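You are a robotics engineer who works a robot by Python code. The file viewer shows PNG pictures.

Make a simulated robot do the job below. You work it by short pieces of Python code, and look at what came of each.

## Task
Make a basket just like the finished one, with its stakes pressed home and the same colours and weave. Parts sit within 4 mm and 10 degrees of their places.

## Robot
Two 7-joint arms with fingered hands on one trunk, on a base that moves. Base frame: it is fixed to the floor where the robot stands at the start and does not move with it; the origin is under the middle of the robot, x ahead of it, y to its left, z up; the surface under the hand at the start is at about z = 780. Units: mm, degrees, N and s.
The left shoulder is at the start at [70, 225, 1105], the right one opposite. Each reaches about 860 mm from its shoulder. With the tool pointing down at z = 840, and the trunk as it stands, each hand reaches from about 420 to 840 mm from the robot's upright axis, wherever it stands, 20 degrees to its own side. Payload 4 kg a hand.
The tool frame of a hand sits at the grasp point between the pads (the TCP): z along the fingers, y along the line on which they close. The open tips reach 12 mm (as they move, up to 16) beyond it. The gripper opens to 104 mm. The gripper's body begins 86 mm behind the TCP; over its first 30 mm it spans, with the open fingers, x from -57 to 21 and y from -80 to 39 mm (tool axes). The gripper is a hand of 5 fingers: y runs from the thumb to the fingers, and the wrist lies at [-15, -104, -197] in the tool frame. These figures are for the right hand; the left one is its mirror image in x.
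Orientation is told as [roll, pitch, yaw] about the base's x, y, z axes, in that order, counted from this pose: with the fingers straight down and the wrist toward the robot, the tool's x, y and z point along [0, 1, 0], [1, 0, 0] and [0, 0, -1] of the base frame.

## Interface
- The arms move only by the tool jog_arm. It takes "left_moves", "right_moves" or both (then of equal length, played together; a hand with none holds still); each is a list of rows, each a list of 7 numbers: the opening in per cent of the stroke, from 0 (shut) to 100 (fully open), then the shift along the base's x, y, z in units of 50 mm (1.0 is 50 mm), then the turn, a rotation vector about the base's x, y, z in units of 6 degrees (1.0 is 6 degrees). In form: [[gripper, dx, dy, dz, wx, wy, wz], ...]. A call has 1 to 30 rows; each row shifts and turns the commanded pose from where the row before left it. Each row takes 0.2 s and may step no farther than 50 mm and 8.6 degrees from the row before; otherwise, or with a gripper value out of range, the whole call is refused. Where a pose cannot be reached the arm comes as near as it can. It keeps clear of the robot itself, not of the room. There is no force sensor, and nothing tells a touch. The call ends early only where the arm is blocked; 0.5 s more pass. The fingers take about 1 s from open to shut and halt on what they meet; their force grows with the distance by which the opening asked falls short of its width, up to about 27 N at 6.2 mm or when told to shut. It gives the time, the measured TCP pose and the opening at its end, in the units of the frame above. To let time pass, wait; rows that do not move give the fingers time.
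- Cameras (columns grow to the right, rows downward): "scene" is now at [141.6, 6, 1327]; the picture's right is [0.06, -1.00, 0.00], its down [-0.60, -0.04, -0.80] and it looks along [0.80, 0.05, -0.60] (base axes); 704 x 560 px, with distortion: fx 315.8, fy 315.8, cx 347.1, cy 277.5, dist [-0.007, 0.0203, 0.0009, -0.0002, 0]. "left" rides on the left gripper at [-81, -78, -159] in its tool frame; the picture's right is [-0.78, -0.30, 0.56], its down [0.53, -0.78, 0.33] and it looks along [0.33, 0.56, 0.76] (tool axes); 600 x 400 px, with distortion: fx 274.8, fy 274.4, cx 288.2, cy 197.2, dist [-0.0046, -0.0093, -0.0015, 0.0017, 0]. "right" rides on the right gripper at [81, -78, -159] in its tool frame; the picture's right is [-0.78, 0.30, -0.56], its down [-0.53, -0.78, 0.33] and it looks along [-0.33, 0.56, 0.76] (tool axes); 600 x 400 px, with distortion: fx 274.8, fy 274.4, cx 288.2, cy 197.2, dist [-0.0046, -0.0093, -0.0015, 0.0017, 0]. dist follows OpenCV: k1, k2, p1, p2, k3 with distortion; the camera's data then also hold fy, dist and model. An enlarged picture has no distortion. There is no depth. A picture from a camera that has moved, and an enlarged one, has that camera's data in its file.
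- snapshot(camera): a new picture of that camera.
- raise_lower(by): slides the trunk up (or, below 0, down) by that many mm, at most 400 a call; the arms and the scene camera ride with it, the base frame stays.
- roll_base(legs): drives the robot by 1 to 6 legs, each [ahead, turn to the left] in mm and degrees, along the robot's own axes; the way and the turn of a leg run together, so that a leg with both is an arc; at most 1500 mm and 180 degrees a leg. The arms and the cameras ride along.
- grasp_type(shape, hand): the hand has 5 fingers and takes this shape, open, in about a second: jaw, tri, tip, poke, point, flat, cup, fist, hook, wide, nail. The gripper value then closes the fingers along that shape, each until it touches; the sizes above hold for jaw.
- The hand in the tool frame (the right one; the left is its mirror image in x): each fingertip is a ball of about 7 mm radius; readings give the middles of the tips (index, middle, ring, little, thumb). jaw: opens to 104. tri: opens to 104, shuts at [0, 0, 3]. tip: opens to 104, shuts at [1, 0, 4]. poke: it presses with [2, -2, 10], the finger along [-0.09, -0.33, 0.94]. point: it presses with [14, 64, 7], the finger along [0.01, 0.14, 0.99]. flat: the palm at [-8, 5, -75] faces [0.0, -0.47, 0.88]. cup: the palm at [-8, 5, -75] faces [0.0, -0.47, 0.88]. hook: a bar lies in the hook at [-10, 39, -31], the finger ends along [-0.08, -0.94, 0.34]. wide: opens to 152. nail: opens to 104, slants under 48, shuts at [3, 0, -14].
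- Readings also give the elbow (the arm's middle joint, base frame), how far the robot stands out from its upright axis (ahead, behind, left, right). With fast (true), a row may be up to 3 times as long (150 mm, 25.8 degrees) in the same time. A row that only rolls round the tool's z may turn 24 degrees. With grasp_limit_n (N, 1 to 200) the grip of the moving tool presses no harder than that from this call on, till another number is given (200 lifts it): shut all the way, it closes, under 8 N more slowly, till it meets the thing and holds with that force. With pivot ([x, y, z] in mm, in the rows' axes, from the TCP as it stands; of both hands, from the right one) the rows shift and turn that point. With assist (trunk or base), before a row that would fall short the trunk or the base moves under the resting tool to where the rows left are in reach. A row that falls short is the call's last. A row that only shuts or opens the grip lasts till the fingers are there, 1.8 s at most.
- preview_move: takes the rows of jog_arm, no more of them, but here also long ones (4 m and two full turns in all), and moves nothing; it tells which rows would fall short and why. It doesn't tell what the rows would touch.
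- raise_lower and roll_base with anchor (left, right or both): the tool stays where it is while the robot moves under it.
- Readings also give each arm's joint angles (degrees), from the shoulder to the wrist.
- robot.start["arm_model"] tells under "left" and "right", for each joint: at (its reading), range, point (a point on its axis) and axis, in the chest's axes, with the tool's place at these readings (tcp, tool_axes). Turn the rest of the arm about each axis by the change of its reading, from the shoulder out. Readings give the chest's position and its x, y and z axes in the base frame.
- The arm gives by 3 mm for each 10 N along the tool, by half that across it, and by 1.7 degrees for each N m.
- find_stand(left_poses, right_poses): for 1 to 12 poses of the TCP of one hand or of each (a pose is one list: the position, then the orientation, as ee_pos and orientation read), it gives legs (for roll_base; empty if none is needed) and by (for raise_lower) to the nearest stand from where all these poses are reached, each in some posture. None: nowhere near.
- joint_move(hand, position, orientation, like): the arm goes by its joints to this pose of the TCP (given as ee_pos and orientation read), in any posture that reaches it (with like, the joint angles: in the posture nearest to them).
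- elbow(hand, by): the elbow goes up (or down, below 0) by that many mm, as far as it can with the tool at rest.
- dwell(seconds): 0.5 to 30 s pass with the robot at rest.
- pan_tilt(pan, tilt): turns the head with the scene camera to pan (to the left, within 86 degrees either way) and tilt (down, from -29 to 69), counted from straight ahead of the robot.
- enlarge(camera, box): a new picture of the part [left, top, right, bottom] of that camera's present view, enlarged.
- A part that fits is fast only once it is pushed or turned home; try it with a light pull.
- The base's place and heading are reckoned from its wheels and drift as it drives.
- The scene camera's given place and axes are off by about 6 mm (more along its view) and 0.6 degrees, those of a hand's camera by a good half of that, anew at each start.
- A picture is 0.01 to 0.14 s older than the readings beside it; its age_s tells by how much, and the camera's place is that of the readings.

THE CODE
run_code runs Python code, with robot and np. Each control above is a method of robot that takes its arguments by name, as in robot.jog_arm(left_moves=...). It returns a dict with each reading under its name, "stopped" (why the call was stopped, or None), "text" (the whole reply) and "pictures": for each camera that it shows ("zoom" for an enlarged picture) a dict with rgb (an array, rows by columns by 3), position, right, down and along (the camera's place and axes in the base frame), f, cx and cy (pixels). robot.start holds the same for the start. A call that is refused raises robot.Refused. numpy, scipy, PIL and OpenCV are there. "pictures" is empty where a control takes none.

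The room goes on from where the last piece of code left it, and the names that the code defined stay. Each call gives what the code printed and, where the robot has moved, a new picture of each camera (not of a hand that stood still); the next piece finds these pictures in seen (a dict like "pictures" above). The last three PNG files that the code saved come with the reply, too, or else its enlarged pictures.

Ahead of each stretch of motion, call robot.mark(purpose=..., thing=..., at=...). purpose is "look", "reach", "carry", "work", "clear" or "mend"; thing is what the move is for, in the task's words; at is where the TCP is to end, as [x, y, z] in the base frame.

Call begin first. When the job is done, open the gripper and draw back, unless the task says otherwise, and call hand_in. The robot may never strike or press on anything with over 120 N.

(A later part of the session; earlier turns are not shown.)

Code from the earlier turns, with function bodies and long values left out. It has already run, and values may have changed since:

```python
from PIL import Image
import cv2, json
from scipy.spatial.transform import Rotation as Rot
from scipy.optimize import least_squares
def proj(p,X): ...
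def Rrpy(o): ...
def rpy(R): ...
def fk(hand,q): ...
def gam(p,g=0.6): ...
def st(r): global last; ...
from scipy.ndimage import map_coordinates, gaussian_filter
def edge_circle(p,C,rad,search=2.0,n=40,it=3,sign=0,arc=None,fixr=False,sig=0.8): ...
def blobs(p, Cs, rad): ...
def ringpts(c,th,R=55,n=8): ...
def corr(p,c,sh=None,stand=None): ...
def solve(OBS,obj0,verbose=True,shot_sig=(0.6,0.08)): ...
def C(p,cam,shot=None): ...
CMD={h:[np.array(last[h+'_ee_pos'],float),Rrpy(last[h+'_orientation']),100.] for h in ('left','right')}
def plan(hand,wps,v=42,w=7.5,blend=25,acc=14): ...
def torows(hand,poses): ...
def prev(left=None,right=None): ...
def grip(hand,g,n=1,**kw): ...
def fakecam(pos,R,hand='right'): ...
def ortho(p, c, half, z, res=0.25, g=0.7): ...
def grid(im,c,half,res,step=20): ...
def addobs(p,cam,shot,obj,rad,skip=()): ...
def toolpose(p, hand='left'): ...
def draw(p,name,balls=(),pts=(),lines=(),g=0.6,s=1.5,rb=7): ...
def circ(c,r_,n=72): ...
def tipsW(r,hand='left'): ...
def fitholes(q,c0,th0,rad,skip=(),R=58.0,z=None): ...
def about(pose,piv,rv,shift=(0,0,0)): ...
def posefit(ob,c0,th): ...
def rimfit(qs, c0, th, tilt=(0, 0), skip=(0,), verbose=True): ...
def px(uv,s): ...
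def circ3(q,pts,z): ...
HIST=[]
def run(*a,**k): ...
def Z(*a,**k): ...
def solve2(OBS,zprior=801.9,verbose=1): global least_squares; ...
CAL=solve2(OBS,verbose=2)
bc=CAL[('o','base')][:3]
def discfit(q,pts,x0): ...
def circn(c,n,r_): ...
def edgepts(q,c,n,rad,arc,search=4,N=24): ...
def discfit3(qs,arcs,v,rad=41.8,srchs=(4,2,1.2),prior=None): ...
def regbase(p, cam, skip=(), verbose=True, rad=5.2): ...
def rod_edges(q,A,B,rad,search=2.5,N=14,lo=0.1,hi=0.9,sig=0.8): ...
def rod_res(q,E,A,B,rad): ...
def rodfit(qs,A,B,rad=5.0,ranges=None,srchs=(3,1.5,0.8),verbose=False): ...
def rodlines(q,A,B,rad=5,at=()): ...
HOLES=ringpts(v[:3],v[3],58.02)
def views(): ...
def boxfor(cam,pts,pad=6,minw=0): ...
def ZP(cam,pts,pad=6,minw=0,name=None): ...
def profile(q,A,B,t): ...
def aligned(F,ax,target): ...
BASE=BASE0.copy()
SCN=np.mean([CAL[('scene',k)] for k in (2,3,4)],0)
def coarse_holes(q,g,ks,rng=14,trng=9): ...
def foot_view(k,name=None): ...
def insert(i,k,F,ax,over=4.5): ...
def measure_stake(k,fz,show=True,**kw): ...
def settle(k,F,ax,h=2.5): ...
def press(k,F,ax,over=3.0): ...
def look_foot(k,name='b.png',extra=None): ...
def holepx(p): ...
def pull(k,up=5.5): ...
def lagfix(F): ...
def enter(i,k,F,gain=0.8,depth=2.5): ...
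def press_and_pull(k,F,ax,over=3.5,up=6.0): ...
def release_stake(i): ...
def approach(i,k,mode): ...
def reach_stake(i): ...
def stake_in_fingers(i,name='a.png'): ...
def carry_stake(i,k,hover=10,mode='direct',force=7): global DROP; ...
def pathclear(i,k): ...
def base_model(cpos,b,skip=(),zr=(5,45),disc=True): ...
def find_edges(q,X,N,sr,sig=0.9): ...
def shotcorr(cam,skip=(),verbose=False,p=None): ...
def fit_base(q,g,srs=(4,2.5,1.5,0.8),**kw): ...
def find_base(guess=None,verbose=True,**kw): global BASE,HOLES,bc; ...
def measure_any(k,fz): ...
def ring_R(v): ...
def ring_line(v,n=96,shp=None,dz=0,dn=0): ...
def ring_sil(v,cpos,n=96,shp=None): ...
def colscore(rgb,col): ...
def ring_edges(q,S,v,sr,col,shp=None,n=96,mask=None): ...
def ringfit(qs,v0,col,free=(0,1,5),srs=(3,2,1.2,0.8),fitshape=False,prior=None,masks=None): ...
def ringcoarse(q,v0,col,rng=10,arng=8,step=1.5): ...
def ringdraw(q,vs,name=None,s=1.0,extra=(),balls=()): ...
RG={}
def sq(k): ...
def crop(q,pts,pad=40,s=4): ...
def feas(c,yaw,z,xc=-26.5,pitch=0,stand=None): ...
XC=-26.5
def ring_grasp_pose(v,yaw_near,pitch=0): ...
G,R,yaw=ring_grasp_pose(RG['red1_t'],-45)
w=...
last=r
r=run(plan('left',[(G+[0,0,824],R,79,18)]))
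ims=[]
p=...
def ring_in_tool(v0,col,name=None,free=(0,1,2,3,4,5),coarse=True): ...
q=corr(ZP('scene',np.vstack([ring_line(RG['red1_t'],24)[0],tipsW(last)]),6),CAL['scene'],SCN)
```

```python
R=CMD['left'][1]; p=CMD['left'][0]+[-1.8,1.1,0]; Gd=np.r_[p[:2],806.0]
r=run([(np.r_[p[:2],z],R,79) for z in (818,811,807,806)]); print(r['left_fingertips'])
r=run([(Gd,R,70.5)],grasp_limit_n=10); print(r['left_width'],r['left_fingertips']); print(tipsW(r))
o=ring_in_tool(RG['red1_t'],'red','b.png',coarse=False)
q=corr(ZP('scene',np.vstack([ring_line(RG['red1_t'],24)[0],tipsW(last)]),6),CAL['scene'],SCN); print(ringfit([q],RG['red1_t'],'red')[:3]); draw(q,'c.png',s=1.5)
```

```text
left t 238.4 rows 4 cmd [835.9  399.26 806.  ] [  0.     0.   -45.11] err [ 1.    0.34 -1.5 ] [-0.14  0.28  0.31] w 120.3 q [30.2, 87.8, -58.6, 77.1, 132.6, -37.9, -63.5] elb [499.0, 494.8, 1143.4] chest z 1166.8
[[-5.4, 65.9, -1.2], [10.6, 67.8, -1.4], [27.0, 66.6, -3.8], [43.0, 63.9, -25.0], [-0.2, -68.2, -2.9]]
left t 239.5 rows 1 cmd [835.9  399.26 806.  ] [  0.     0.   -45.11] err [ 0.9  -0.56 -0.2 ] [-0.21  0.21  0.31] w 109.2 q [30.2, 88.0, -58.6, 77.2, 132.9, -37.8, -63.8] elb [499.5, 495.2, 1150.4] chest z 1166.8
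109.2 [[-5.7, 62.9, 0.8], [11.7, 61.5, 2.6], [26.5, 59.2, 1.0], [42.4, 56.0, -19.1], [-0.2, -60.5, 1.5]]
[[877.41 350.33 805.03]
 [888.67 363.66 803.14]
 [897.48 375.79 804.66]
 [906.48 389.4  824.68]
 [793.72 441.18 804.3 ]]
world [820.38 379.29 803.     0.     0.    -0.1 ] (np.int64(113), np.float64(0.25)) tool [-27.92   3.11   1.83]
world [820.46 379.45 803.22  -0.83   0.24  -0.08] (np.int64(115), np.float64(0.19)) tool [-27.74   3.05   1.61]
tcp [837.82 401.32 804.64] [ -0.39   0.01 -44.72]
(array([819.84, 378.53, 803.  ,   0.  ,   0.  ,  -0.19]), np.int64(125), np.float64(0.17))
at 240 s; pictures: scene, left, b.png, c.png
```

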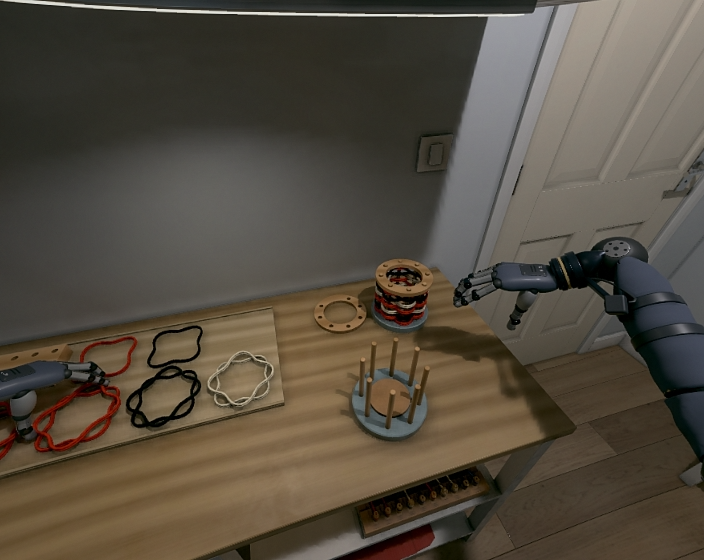

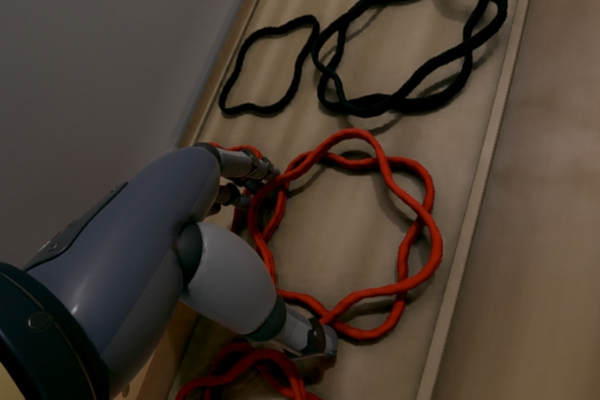

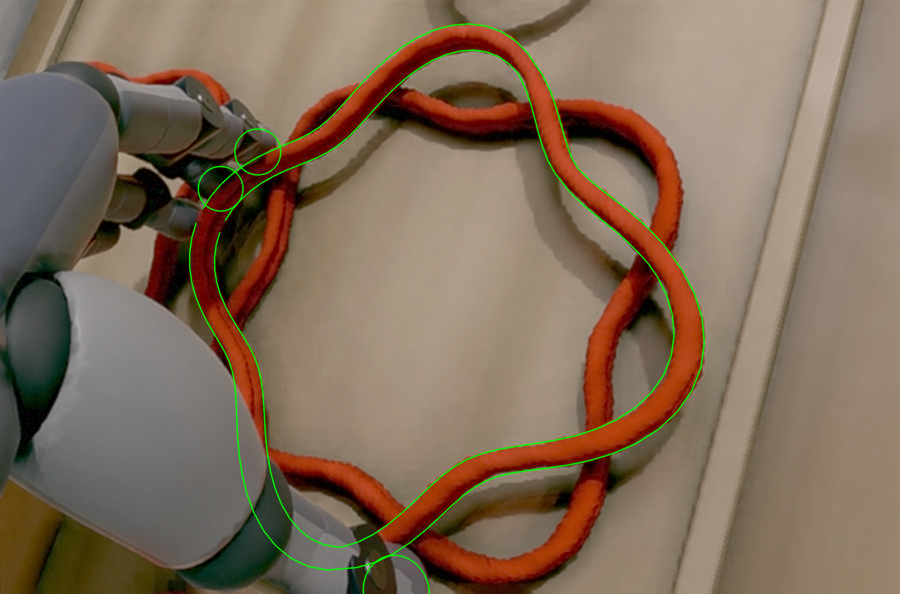

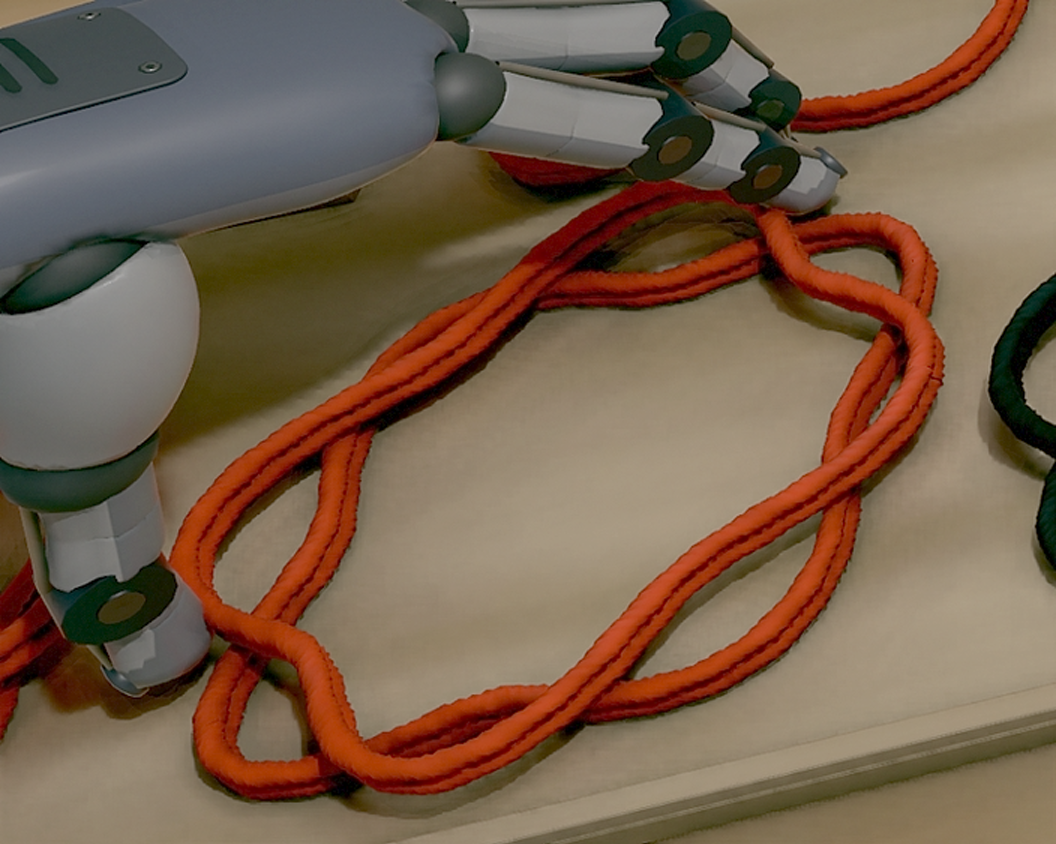

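```python
robot.mark(purpose='carry',thing='red ring, row 1',at=[float(bc[0]+25),float(bc[1]+9),885.0])
p=CMD['left'][0].copy(); r=run([(p+[0,0,z],R,70.5) for z in (5,15,27,34)]); print(r['left_width'],r['left_fingertips'])
v=RG['red1_t']+[1,0,34,0,0,0]; o=ring_in_tool(v,'red','b.png',coarse=False)
q=corr(ZP('scene',np.vstack([ring_line(v,24)[0],tipsW(last)]),6),CAL['scene'],SCN); os_=ringfit([q],o[1],'red',free=range(6),prior=[3,3,1,3,3,3]); print(os_[:3]); ringdraw(q,[os_[0]],'c.png',1.5)
```

```text
left t 240.9 rows 4 cmd [835.9  399.26 840.  ] [  0.     0.   -45.11] err [ 2.   -0.86 -1.1 ] [-0.14  0.28  0.31] w 101.2 q [31.6, 91.0, -56.7, 80.1, 130.5, -40.3, -59.5] elb [491.3, 499.7, 1163.4] chest z 1166.8
101.2 [[-6.2, 63.0, 0.2], [11.7, 61.5, 2.6], [26.5, 59.2, 1.0], [42.4, 56.0, -19.1], [0.8, -59.8, 2.0]]
world [819.74 378.55 837.     0.     0.    -0.99] (np.int64(81), np.float64(0.28)) tool [-27.99   2.09   2.15]
world [819.75 379.08 838.41  -2.29   1.24  -0.73] (np.int64(113), np.float64(0.26)) tool [-27.61   1.72   0.73]
tcp [838.01 399.87 839.03] [ -0.25   0.16 -44.84]
(array([819.62, 378.98, 838.11,  -2.26,   1.59,  -0.66]), np.int64(158), np.float64(0.15))
at 241 s; pictures: scene, left, b.png, c.png
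```

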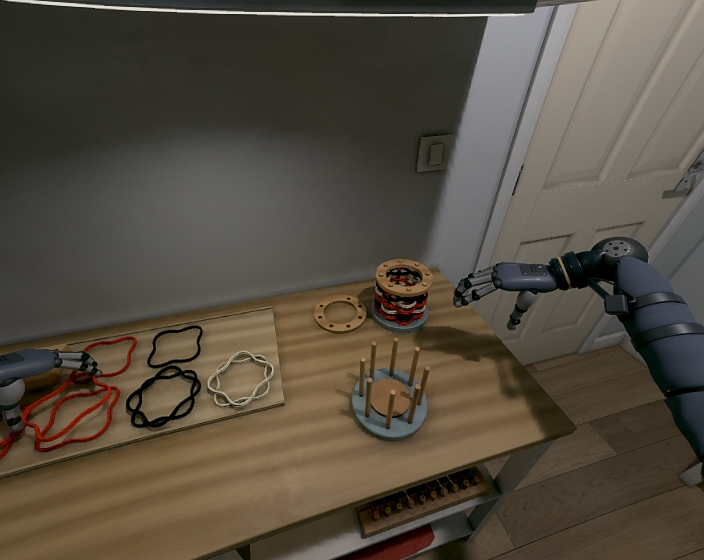

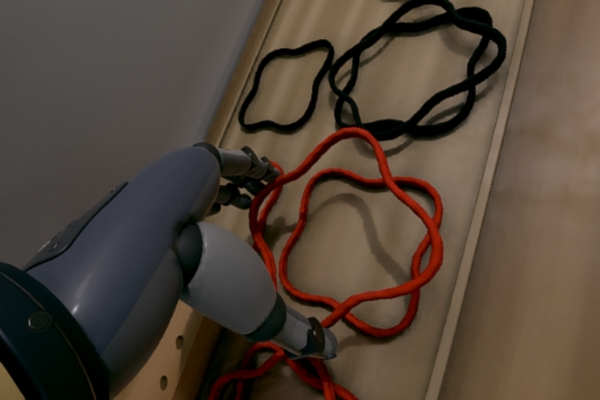

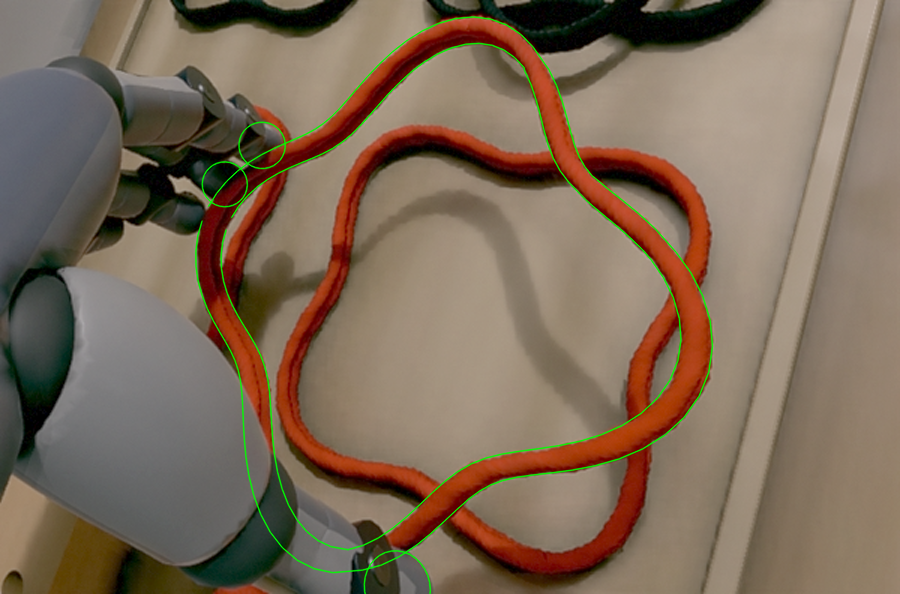

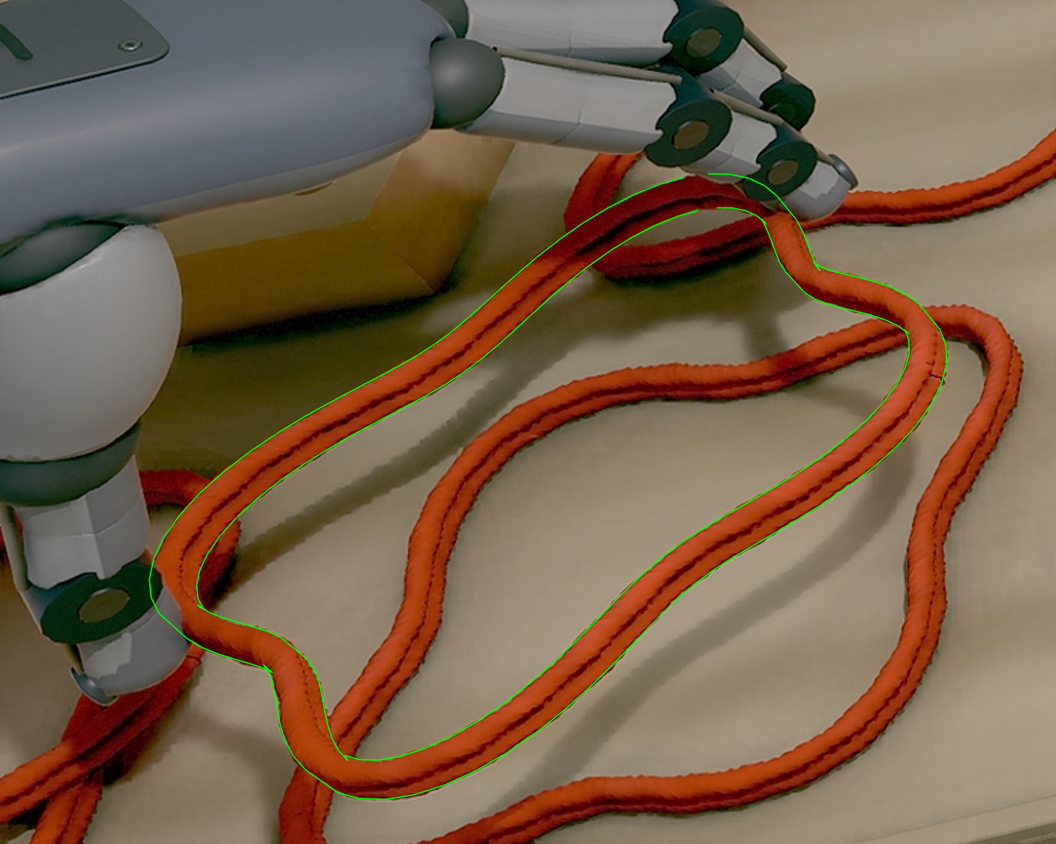

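```python
RT=(o[3].T@(o[1][:3]-o[2]), o[3].T@ring_R(o[1]))   # ring in tool frame
qs=[]
for c in ('scene','right'):
    s=shotcorr(c,verbose=True)[0]; qs.append(corr(ZP(c,np.vstack([circ(bc,64,16),circ(bc+[0,0,116],64,16)]),2),CAL[c],s))
TOPS=[]
for k in range(8):
    A,B,e=rodfit(qs,HOLES[k],HOLES[k]+[0,0,115.5],ranges=[(0.05,0.95)]*2,srchs=(1.5,0.8,0.6)); TOPS.append(B); print(k,(A-HOLES[k])[:2],(B-HOLES[k])[:2],e)
Image.fromarray(np.hstack([draw(qs[0],None,lines=[circ(h+[0,0,114.7],5) for h in HOLES],s=1.2)[:475*2],np.pad(draw(qs[1],None,lines=[circ(h+[0,0,114.7],5) for h in HOLES],s=1.2),((0,201),(0,0),(0,0)))[:676]])).save('a.png')
def hand_for(RT,c,yaw):
    R=Rot.from_euler('z',yaw,degrees=True).as_matrix()@RT[1].T; return np.array(c)-R@RT[0],R
Gp,Rp=hand_for(RT,np.r_[bc[:2],932],BASE[2]); print(Gp,rpy(Rp))
p=CMD['left'][0]; w=plan('left',[(p+[-10,-40,60],None,None,35),(Gp+[25,150,25],Rp,None,45),(Gp+[0,10,10],None,None,35),(Gp,None,None,10)],blend=40,acc=11); prev(w)
```

```text
scene corr [-0.4   0.4   0.63 -0.01  0.    0.  ] inliers 105 of 126 median 0.079
right corr [ 1.39  0.17  0.09 -0.02  0.27  0.02] inliers 80 of 126 median 0.106
0 [-0.2   0.01] [ 0.08 -0.2 ] 0.103
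1 [0.   0.03] [-0.   -0.14] 0.153
2 [-0.25  0.1 ] [0.07 0.  ] 0.122
3 [-0.19  0.01] [ 0.13 -0.07] 0.136
4 [-0.05  0.05] [ 0.26 -0.3 ] 0.115
5 [-0.19  0.04] [ 0.17 -0.41] 0.106
6 [-0.13  0.15] [ 0.19 -0.34] 0.116
7 [-0.23  0.04] [-0.13 -0.09] 0.115
[ 709.43 -202.76  933.84] [  2.25   0.9  -68.92]
20 rows; every row is in reach
left fingertips at the last pose, as now bent (base frame): [[728.0, -265.0, 931.0], [744.0, -257.0, 930.0], [757.0, -249.0, 932.0], [771.0, -242.0, 952.0], [690.0, -147.0, 933.0]]
at 241 s; pictures: scene, a.png
```

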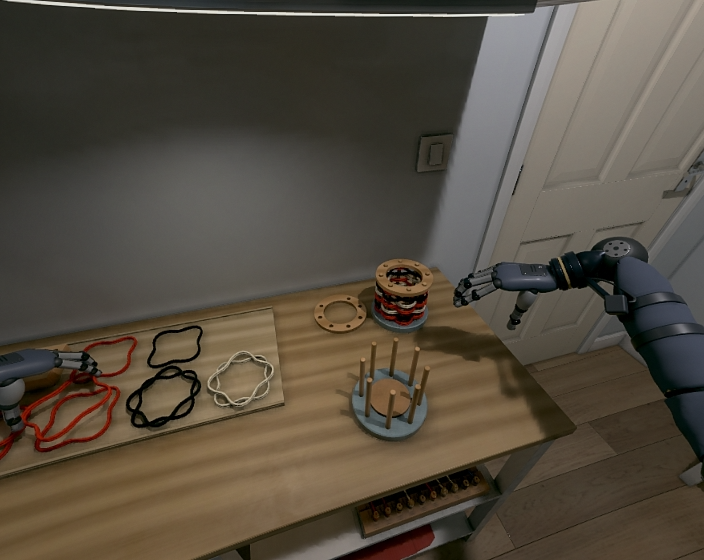

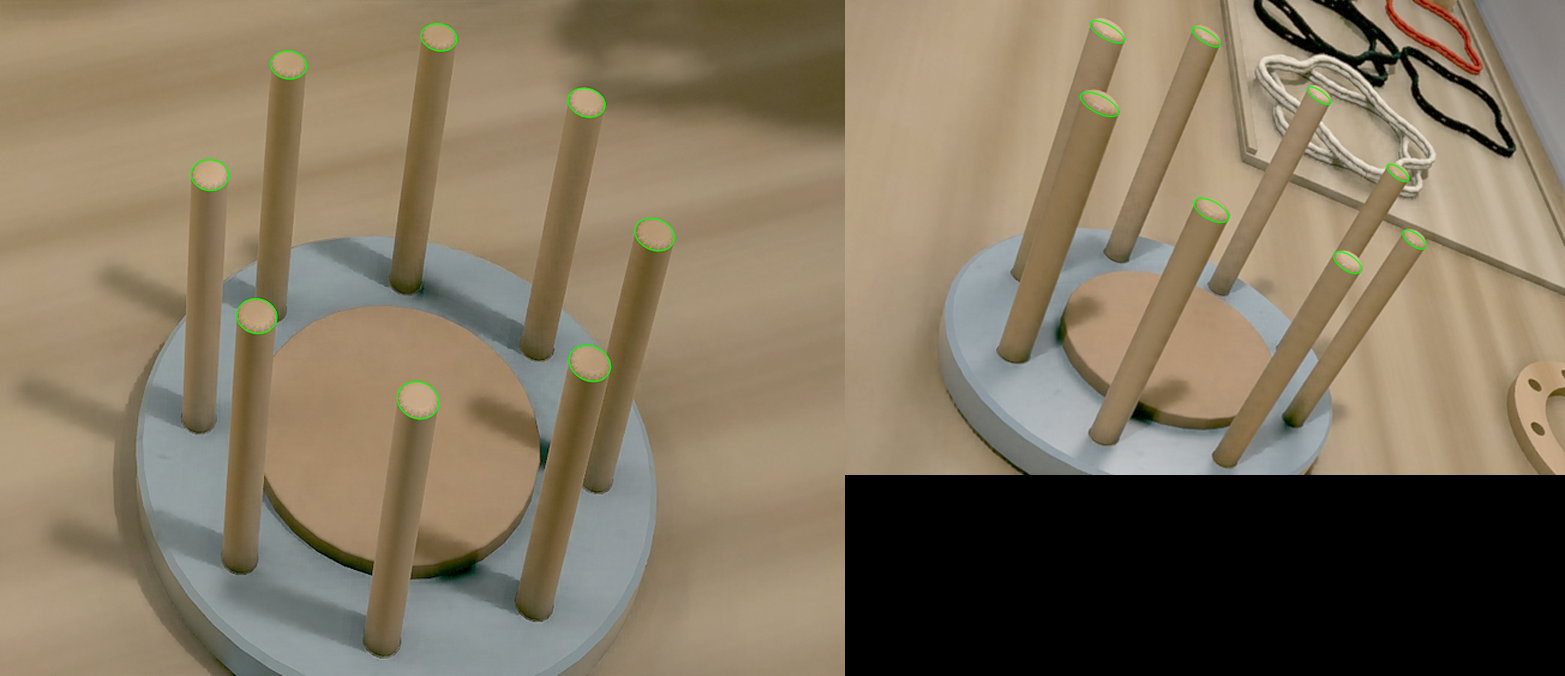

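```python
ZSTACK=0.
def top_model(cpos,b,ztop=114.9,rt=4.7,zr=None):
    c=np.r_[b[:2],801.92]; H=ringpts(c,b[2],58.02); X=[];N=[];T=[]
    for k in range(8):
        n=np.cross([0,0,1],H[k]-cpos); n/=np.linalg.norm(n)
        for z in np.linspace(*(zr or (max(ZSTACK+6,40),111)),6):
            for sd in (-1,1): X.append(H[k]+[0,0,z]+sd*5*n); N.append(sd*n); T.append([0,0,1])
        d=H[k]+[0,0,115]-cpos; a0=np.arctan2(d[1],d[0]); d/=np.linalg.norm(d)
        for a in a0+np.radians(np.linspace(-45,45,5)):
            u=np.array([np.cos(a),np.sin(a),0]); t=np.array([-u[1],u[0],0]); m=np.cross(t,d); m*=np.sign(m[2])/np.linalg.norm(m)
            X.append(H[k]+[0,0,ztop-1.5]+(5-1.5)*u+1.5*m); N.append(m); T.append(t)
    return np.array(X),np.array(N),np.array(T,float)
def find_edges2(q,X,N,T,sr,sig=0.8):
    im=gaussian_filter(np.sqrt(q['rgb'].astype(float)),(sig,sig,0)); h,w=im.shape[:2]; s=np.linspace(-sr,sr,31)
    uv=proj(q,(X[:,None]+N[:,None]*s[None,:,None]).reshape(-1,3)).reshape(len(X),-1,2)
    ok=((uv[...,0]>1)&(uv[...,0]<w-2)&(uv[...,1]>1)&(uv[...,1]<h-2)).all(1)
    v=np.stack([map_coordinates(im[...,c],[uv[...,1],uv[...,0]],order=1,mode='nearest') for c in range(3)],-1); g=np.linalg.norm(np.gradient(v,axis=1),axis=2)
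    j=g[:,1:-1].argmax(1)+1; ii=np.arange(len(X)); den=g[ii,j-1]-2*g[ii,j]+g[ii,j+1]; off=np.where(den<-1e-9,0.5*(g[ii,j-1]-g[ii,j+1])/np.minimum(den,-1e-9),0).clip(-1,1)
    dist=s[j]+off*(s[1]-s[0]); E=X+N*dist[:,None]; ok&=(j>1)&(j<29)
    e=proj(q,E); t=proj(q,E+T*0.1)-e; t/=np.linalg.norm(t,axis=1)[:,None]; n=np.stack([-t[:,1],t[:,0]],1); sc=q['f']/np.linalg.norm(E-q['position'],axis=1)
    return e,n/sc[:,None],ok,dist
for q in qs:
    X,N,T=top_model(q['position'],BASE,115.5); d=find_edges2(q,X,N,T,2)[3].reshape(8,17); print(np.median(d[:,:12]).round(2),np.median(d[:,12:],1).round(2))
r=run(w); print(r['left_fingertips'])
```

```text
-0.11 [ 0.16  0.11 -0.08  0.17 -0.08  0.03  0.08  0.23]
-0.07 [0.74 0.76 0.83 1.07 1.02 0.99 0.44 0.85]
left t 245.3 rows 20 cmd [ 709.43 -202.76  933.84] [  2.25   0.9  -68.92] err [ 1.97 -0.04 -0.14] [-0.02  0.04  0.32] w 111.6 q [63.8, 19.9, -63.9, 102.5, 52.6, -77.4, 21.6] elb [674.5, 188.2, 1032.4] chest z 1165.6
[[-5.0, 61.7, 0.0], [11.4, 62.1, 3.8], [26.6, 57.5, 1.5], [43.1, 54.7, -17.2], [0.2, -60.4, 0.8]]
at 245 s; pictures: scene, left
```

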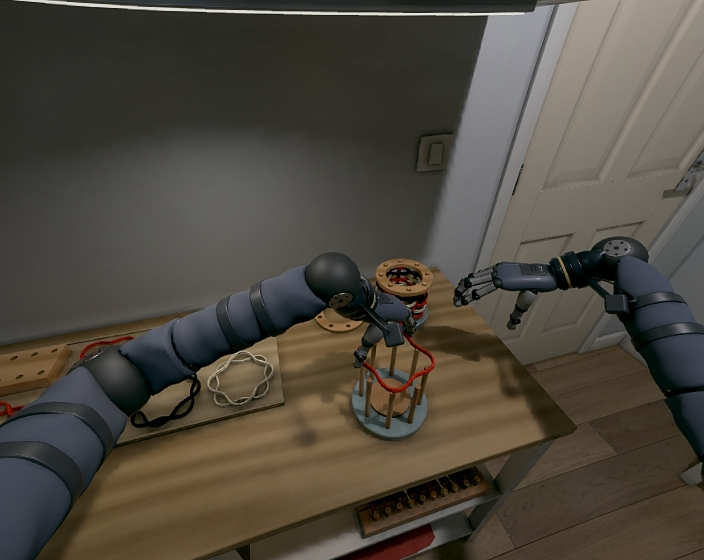

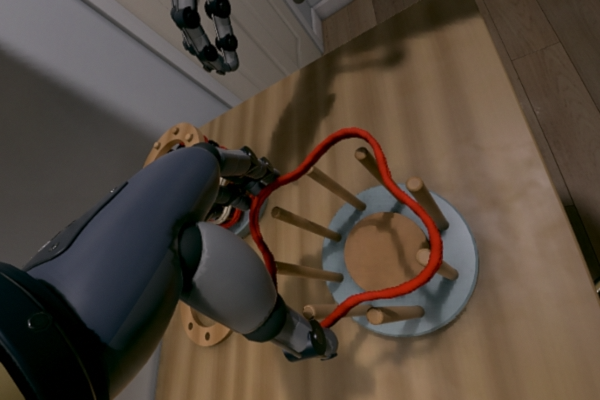

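```python
def reg_top(cam,pts,verbose=False,s0=None):
    p=ZP(cam,pts,3); s=np.zeros(6) if s0 is None else s0; X,N,T=top_model(p['position'],BASE,115.8)
    for sr in (3,2,1.2,0.8):
        e,n,ok,_=find_edges2(corr(p,CAL[cam],s),X,N,T,sr)
        f=lambda s: np.r_[(((proj(corr(p,CAL[cam],s),X)-e)*n).sum(1))[ok]/0.2,s/[.8,.8,.8,.1,.1,.1]*0.7]
        so=least_squares(f,s,loss='cauchy',f_scale=max(1,sr)); s=so.x
    res=np.abs(so.fun[:-6])*0.2
    if verbose: print(cam,'corr',s,'inl',(res<0.3).sum(),'of',len(X),np.median(res).round(2))
    return corr(p,CAL[cam],s)
def Rtov(c,R):
    z=R[:,2]; rv=np.cross([0,0,1],z); rv=rv/max(np.linalg.norm(rv),1e-9)*np.arccos(np.clip(z[2],-1,1)); Rz=Rot.from_rotvec(rv).as_matrix().T@R
    return np.r_[c,np.degrees(rv[:2]),np.degrees(np.arctan2(Rz[1,0],Rz[0,0]))]
def measure_ring(col,yaw,show=True,verbose=False,cams=('left','scene','right')):
    global RT
    tp=np.array(last['left_ee_pos']); tR=Rrpy(last['left_orientation']); v=Rtov(tp+tR@RT[0],tR@RT[1])
    pts=np.vstack([ring_line(v,24,dn=6)[0],circ(bc+[0,0,max(60,ZSTACK)],60,12)]); qs=[reg_top(c,pts,verbose) for c in cams]
    v=ringfit(qs[:1],v,col,free=range(6),srs=(5,3,2,1.2),prior=[3,3,2,4,4,3])[0]
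    if verbose:
        for q in qs: o=ringfit([q],v,col,free=range(6),srs=(2.5,1.5,1,0.8),prior=[3,3,2,4,4,3]); print(o[0]-np.r_[bc[:2],917.4,0,0,yaw],o[1:3])
    o=ringfit(qs,v,col,free=range(6),srs=(2.5,1.5,1,0.8)); v=o[0]
    RT=(tR.T@(v[:3]-tp),tR.T@ring_R(v)); print('ring - target',v-np.r_[bc[:2],917.4,0,0,yaw],o[1:3],'in tool',RT[0])
    if show:
        ims=[ringdraw(q,[v],None,1,extra=[circ(h+[0,0,115],4.7) for h in HOLES]) for q in qs]
        Image.fromarray(np.hstack([cv2.resize(i,(int(i.shape[1]*420/i.shape[0]),420)) for i in ims])).save('a.png')
    return v
v=measure_ring('red',BASE[2],verbose=True)
```

```text
left corr [-0.97 -1.36  0.31  0.08 -0.    0.11] inl 86 of 136 0.19
scene corr [ 0.01  0.11  0.06 -0.01  0.01  0.04] inl 94 of 136 0.13
right corr [-0.15 -2.77 -4.02  0.78 -0.15  0.02] inl 74 of 136 0.21
[ 1.47  0.15 14.09 -0.03  0.91  0.74] (np.int64(142), np.float64(0.17))
[ 1.38  0.41 14.58  0.58  1.21  0.69] (np.int64(133), np.float64(0.14))
[ 1.37  1.35 14.57  1.82  1.01  1.04] (np.int64(143), np.float64(0.16))
ring - target [ 1.28  0.37 15.07  1.47  0.89  0.84] (np.int64(359), np.float64(0.24)) in tool [-28.09   0.92   0.14]
at 245 s; pictures: a.png
```

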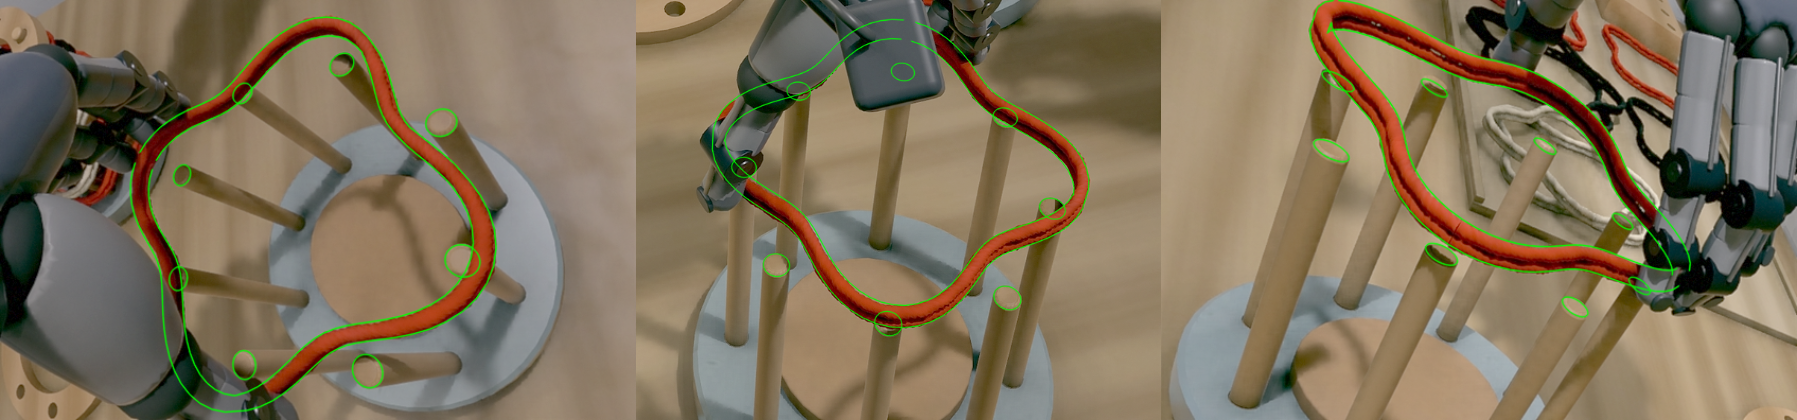

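```python
def thread(v,yaw,depths,gain=0.9,g=None,lag=True):
    global CORR
    e=np.array(last['left_ee_pos'])-CMD['left'][0]; d=np.r_[gain*(bc[:2]-v[:2])+(0.3*(e[:2]-[0.8,-0.6]) if lag else 0),0]
    Rc=Rot.from_euler('z',yaw,degrees=True).as_matrix()@ring_R(v).T; rv=np.degrees(Rot.from_matrix(Rc).as_rotvec())
    p,R=about(CMD['left'],v[:3],rv,d); g=CMD['left'][2] if g is None else g
    return [(p+[0,0,917.4-dd-v[2]],R,g) for dd in depths]
v=np.r_[bc[:2]+[1.4,0.3],917.4+14.3,0.3,1.0,BASE[2]+0.7]
r=run(thread(v,BASE[2],(-11,-7,-3,2,9,15))); print(r['left_fingertips'])
v=measure_ring('red',BASE[2],cams=('left','scene'))
ZP('right',np.vstack([tipsW(last),circ(bc+[0,0,115],64,12)]),12,0,'b.png')
```

```text
left t 246.9 rows 6 cmd [ 708.61 -203.14  904.9 ] [  3.07   0.26 -69.61] err [ 0.79 -1.96 -1.3 ] [0.07 0.21 0.51] w 111.5 q [60.8, 20.2, -65.7, 102.1, 49.1, -74.0, 20.9] elb [668.1, 192.5, 1019.1] chest z 1165.6
[[-6.0, 63.1, 0.3], [11.4, 62.1, 3.8], [26.6, 57.5, 1.5], [43.1, 54.7, -17.2], [0.2, -60.4, 0.8]]
ring - target [  0.62  -1.24 -15.79   0.24   0.39   0.16] (np.int64(232), np.float64(0.2)) in tool [-26.62   0.99   0.63]
at 247 s; pictures: scene, left, a.png, b.png
```

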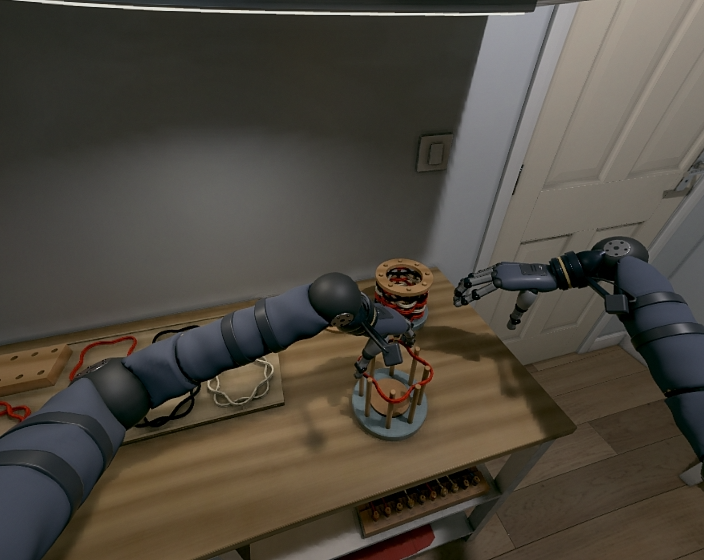

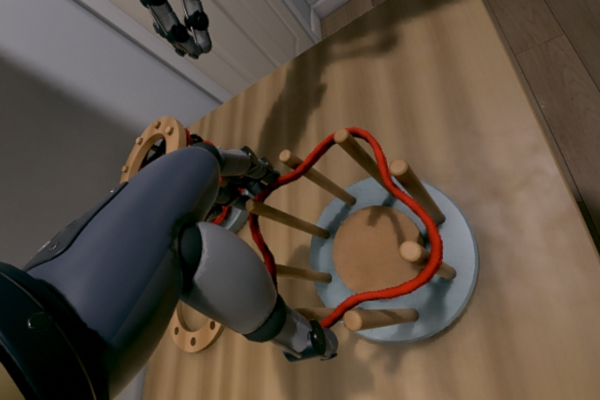

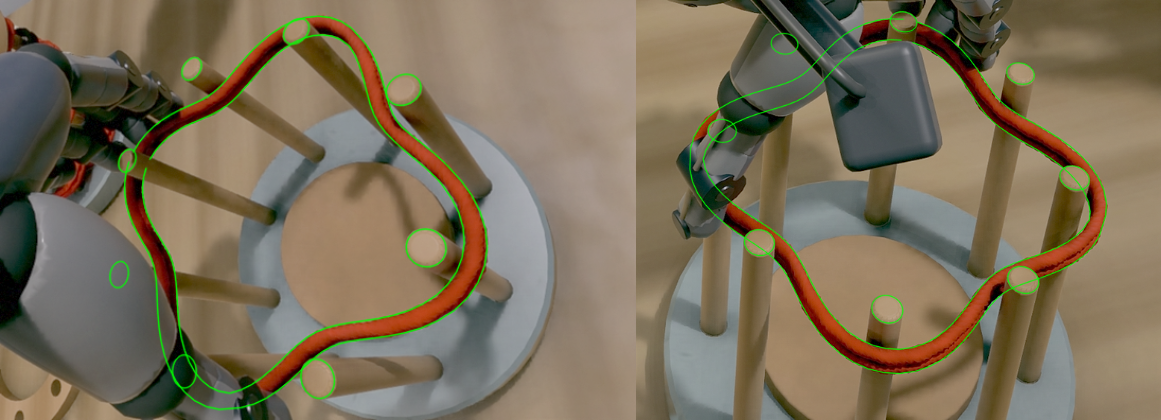

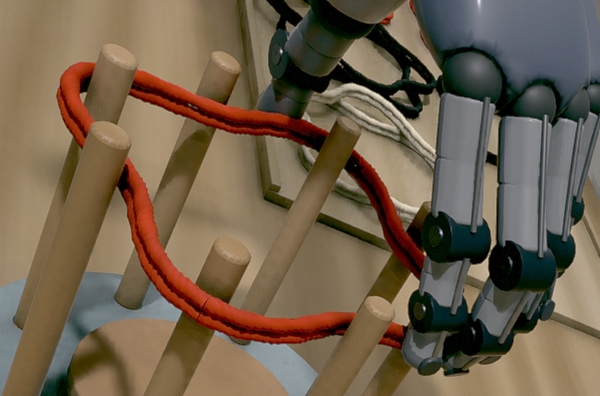

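```python
tp=np.array(last['left_ee_pos']); tR=Rrpy(last['left_orientation']); W=lambda x: tp+np.array(x,float)@tR.T
print((np.array([h+[0,0,115.5] for h in HOLES])-tp)@tR)
pl=C(ZP('left',W([[-15,70,8],[40,60,8],[-15,10,-75],[40,30,-60]]),6),'left')
pr=reg_top('right',W([[-25,70,10],[50,70,10],[-25,10,-85],[50,30,-80],[-20,-70,10],[-20,-50,-60]]))
Image.fromarray(np.hstack([draw(pl,None,s=1.5),draw(pr,None,s=1.5)])).save('a.png')
ps=corr(ZP('scene',W([[-25,70,10],[50,70,10],[-25,10,-85],[50,30,-80],[-20,-75,10],[-20,-60,-80]]),4),CAL['scene'],SCN); draw(ps,'b.png',s=1.5)
```

```text
[[ 14.5   41.05 -13.39]
 [ 31.98   0.25 -12.22]
 [ 15.52 -40.99 -12.77]
 [-25.23 -58.51 -14.71]
 [-66.42 -42.04 -16.91]
 [-83.9   -1.24 -18.08]
 [-67.44  40.   -17.53]
 [-26.68  57.52 -15.59]]
at 247 s; pictures: a.png, b.png
```

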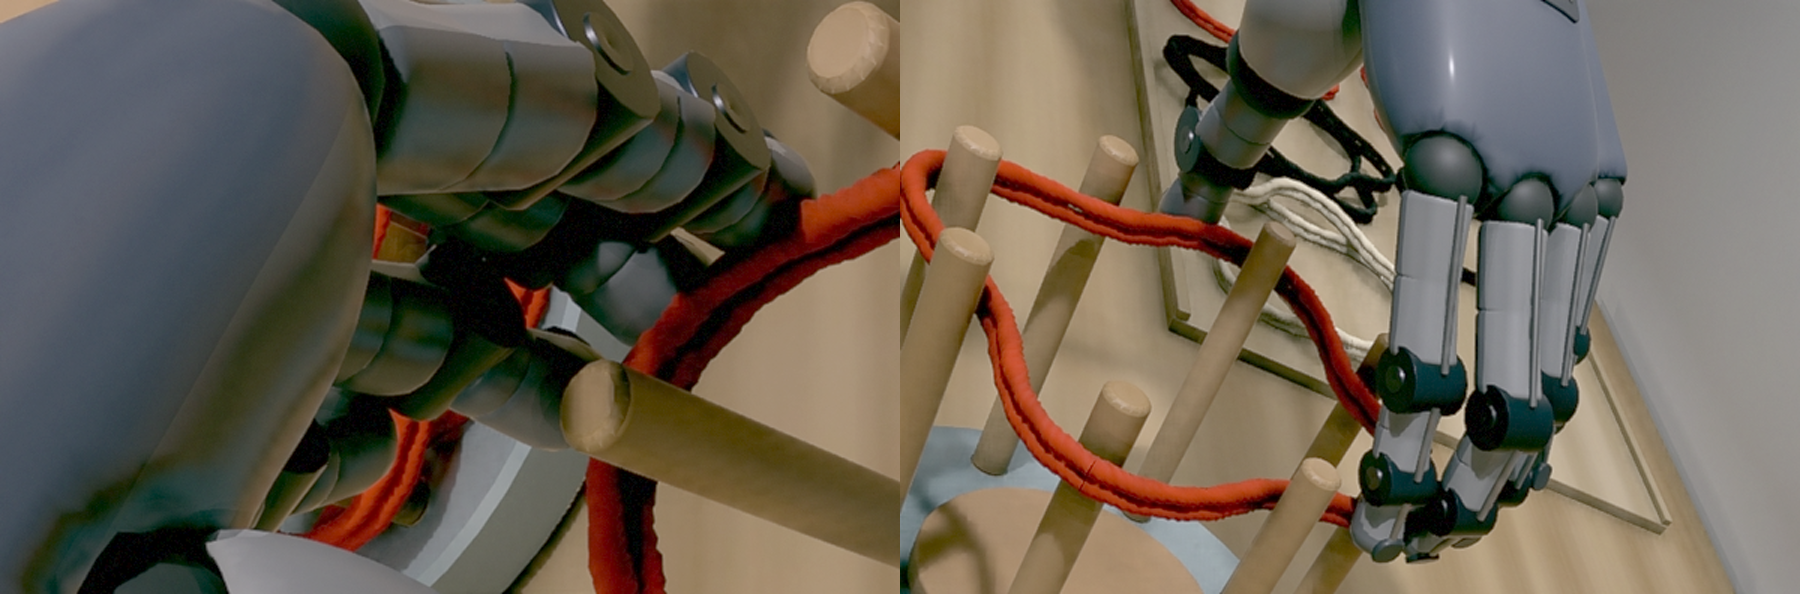

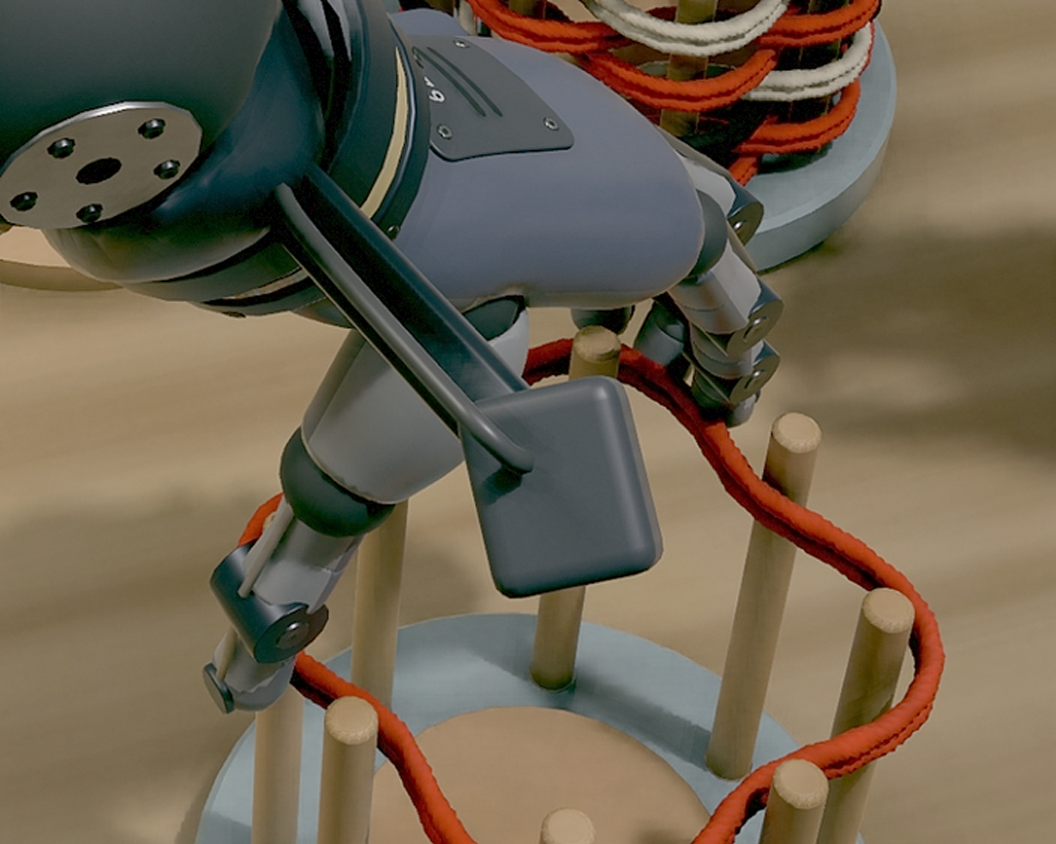

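```python
def tri3(obs):
    A=np.zeros((3,3)); b=np.zeros(3); L=[]
    for q,uv in obs:
        uv=(np.array(uv,float)+.5)/1.5-.5; d=q['along']+q['right']*(uv[0]-q['cx'])/q['f']+q['down']*(uv[1]-q['cy'])/q['f']; d/=np.linalg.norm(d); M=np.eye(3)-np.outer(d,d); A+=M; b+=M@q['position']; L.append((M,q['position']))
    X=np.linalg.solve(A,b); return tR.T@(X-tp),[round(float(np.linalg.norm(M@(X-o))),1) for M,o in L]
print('index PIP side',tri3([(pl,(606,40)),(pr,(1396-900,378)),(ps,(759,322))]))
print('index DIP side',tri3([(pl,(730,105)),(pr,(1373-900,480)),(ps,(759,374))]))
print('thumb IP side',tri3([(pr,(1186-900,136)),(ps,(294,634))]))
print('index MCP',tri3([(pr,(1443-900,168)),(ps,(695,232))]))
print('thumb MCP',tri3([(pr,(1278-900,70)),(ps,(340,472))]))
def onx(q,uv,x):
    uv=(np.array(uv,float)+.5)/1.5-.5; d=q['along']+q['right']*(uv[0]-q['cx'])/q['f']+q['down']*(uv[1]-q['cy'])/q['f']; o=tR.T@(q['position']-tp); d=tR.T@d; return o+d*(x-o[0])/d[0]
print('middle PIP side',tri3([(pr,(1484-900,418)),(ps,(745,218))]))
print('middle DIP',[onx(pr,(1447-900,512),x) for x in (0,3,6)])
```

```text
index PIP side (array([-14.86,  51.93, -40.76]), [0.8, 0.5, 0.9])
index DIP side (array([-12.6 ,  60.24, -16.  ]), [0.8, 0.8, 0.9])
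thumb IP side (array([ -8.85, -59.52, -22.21]), [0.0, 0.0])
index MCP (array([-11.92,  29.39, -80.8 ]), [0.4, 0.4])
thumb MCP (array([ -1.9 , -45.94, -53.87]), [0.3, 0.3])
middle PIP side (array([  2.71,  66.26, -44.53]), [1.6, 1.6])
middle DIP [array([  0.  ,  73.54, -19.17]), array([  3.  ,  71.28, -16.8 ]), array([  6.  ,  69.01, -14.43])]
at 247 s; pictures: none, as the robot has not moved
```

```python
p=CMD['left'][0].copy(); R=CMD['left'][1]; d=np.array([-0.3,0.9,0])
r=run([(p+d*min(1,z/8)-[0,0,z],R,70.5) for z in (6,16,25,29)]); print(r['left_fingertips'])
ZP('left',np.vstack([circ(bc,70,12),circ(bc+[0,0,115],70,12)]),4,0,'a.png')
robot.mark(purpose='clear',thing='red ring, row 1',at=np.r_[CMD['left'][0][:2],935].tolist())
r=grip('left',79,grasp_limit_n=200); print(r['left_fingertips'])
ZP('left',np.vstack([circ(bc,70,12),circ(bc+[0,0,115],70,12)]),4,0,'b.png'); ZP('right',np.vstack([circ(bc,76,12),circ(bc+[0,0,115],70,12)]),4,0,'c.png')
```

```text
left t 248.0 rows 4 cmd [ 708.31 -202.24  875.9 ] [  3.07   0.26 -69.61] err [ 0.69 -1.16 -1.9 ] [0.07 0.21 0.51] w 110.9 q [57.8, 20.8, -67.0, 101.2, 46.6, -70.9, 20.2] elb [659.1, 200.3, 1004.9] chest z 1165.6
[[-6.0, 63.1, 0.3], [11.4, 62.1, 3.8], [26.6, 57.5, 1.5], [43.1, 54.7, -17.2], [0.2, -60.4, 0.8]]
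left t 249.2 rows 1 cmd [ 708.31 -202.24  875.9 ] [  3.07   0.26 -69.61] err [ 0.59 -1.36 -1.4 ] [-0.06  0.27  0.51] w 121.6 q [57.8, 20.8, -67.0, 101.2, 46.6, -70.9, 20.2] elb [659.1, 200.3, 1004.9] chest z 1165.6
[[-6.5, 66.7, -2.0], [10.4, 66.8, -1.7], [26.7, 66.9, -4.0], [42.5, 58.8, -21.4], [-0.8, -66.3, -2.8]]
at 249 s; pictures: scene, left, a.png, b.png, c.png
```

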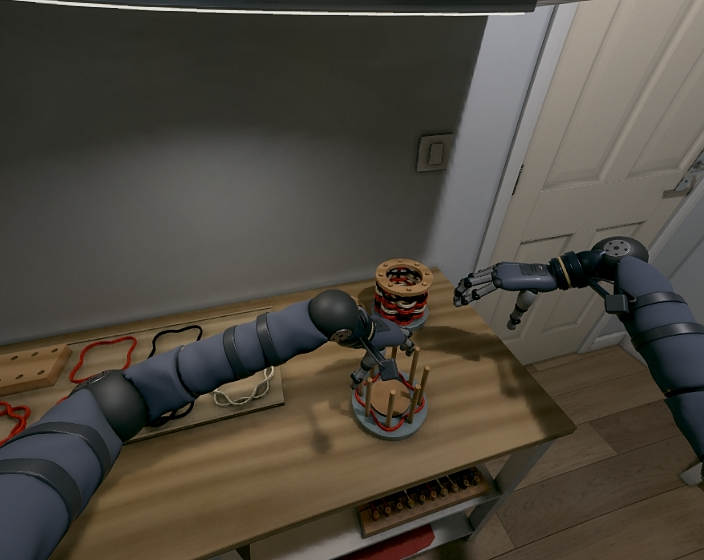

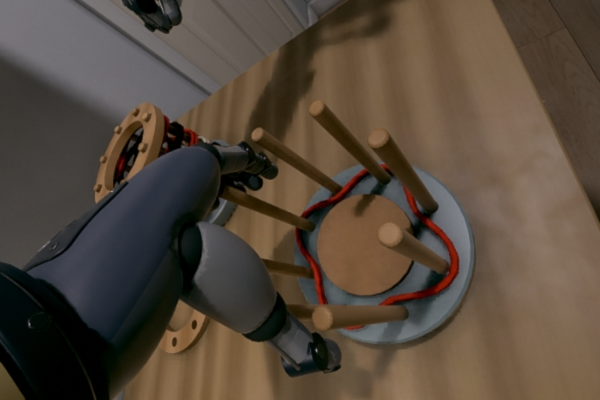

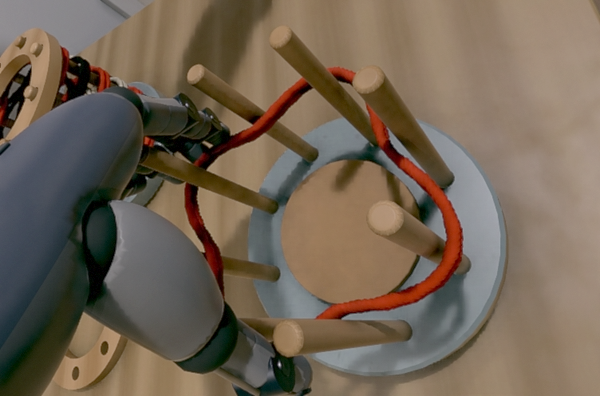

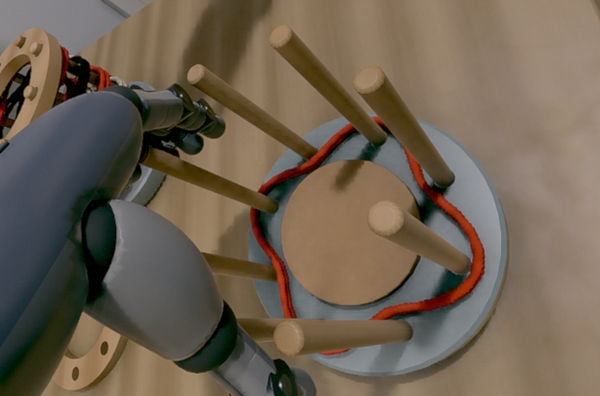

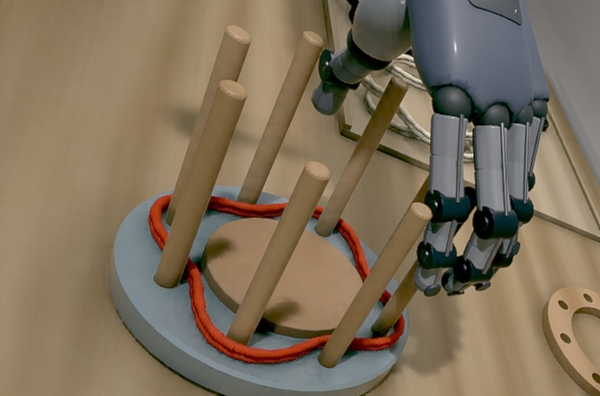

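```python
ROWS=['red','red','black','white','red','red','white','black','black','red']
def row_yaw(n): return BASE[2]+(0 if n%2==1 else 45)
def check_row(n,cams=('left','scene','right'),name='c.png'):
    v=np.r_[bc[:2],801.92+10*n-5,0,0,row_yaw(n)]; pts=np.vstack([ring_line(v,24,dn=6)[0],circ(bc+[0,0,116],60,12)]); qs=[reg_top(c,pts) for c in cams]
    o=ringfit(qs,v,ROWS[n-1],free=range(6),srs=(3,2,1.2,0.8),prior=[3,3,3,3,3,6]); print('row',n,'off',o[0]-v,o[1:3])
    if name:
        ims=[ringdraw(q,[o[0]],None,1) for q in qs]; Image.fromarray(np.hstack([cv2.resize(i,(int(i.shape[1]*420/i.shape[0]),420)) for i in ims])).save(name)
    return o[0]
check_row(1)
XC=-27.0
def ring_grasp_pose(v,yaw_near,roll=4):
    yaw=v[5]+45+90*round((yaw_near-v[5]-45)/90); R=Rrpy([roll,0,yaw]); u=np.r_[-np.sin(np.radians(yaw)),np.cos(np.radians(yaw)),0]
    return np.r_[v[:2],796.5 if v[2]<798 else 805.3]-XC*u,R
def reach_ring_plan(name,yaw,op=78,roll=4):
    G,R=ring_grasp_pose(RG[name],yaw,roll); p=CMD['left'][0]; d=G-p; d[2]=0; L=np.linalg.norm(d); d/=L
    return G,R,plan('left',[(np.r_[p[:2],max(p[2]+8,938)],None,None,26),(np.r_[p[:2],952]+d*70,None,None,48),(G-d*min(90,L*0.3)+[0,0,85],R,op,48),(G+[0,0,42],None,None,26),(G+[0,0,19],None,None,14)],blend=16)
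G,R,w=reach_ring_plan('red_s',0,77.5); prev(w+[(G,R,77.5)])
```

```text
row 1 off [ 0.89  0.18  0.1  -0.15 -0.34  0.86] (np.int64(322), np.float64(0.23))
24 rows; every row is in reach
left fingertips at the last pose, as now bent (base frame): [[1030.0, 399.0, 797.0], [1031.0, 416.0, 797.0], [1031.0, 432.0, 801.0], [1023.0, 446.0, 819.0], [898.0, 404.0, 799.0]]
at 249 s; pictures: scene, c.png
```

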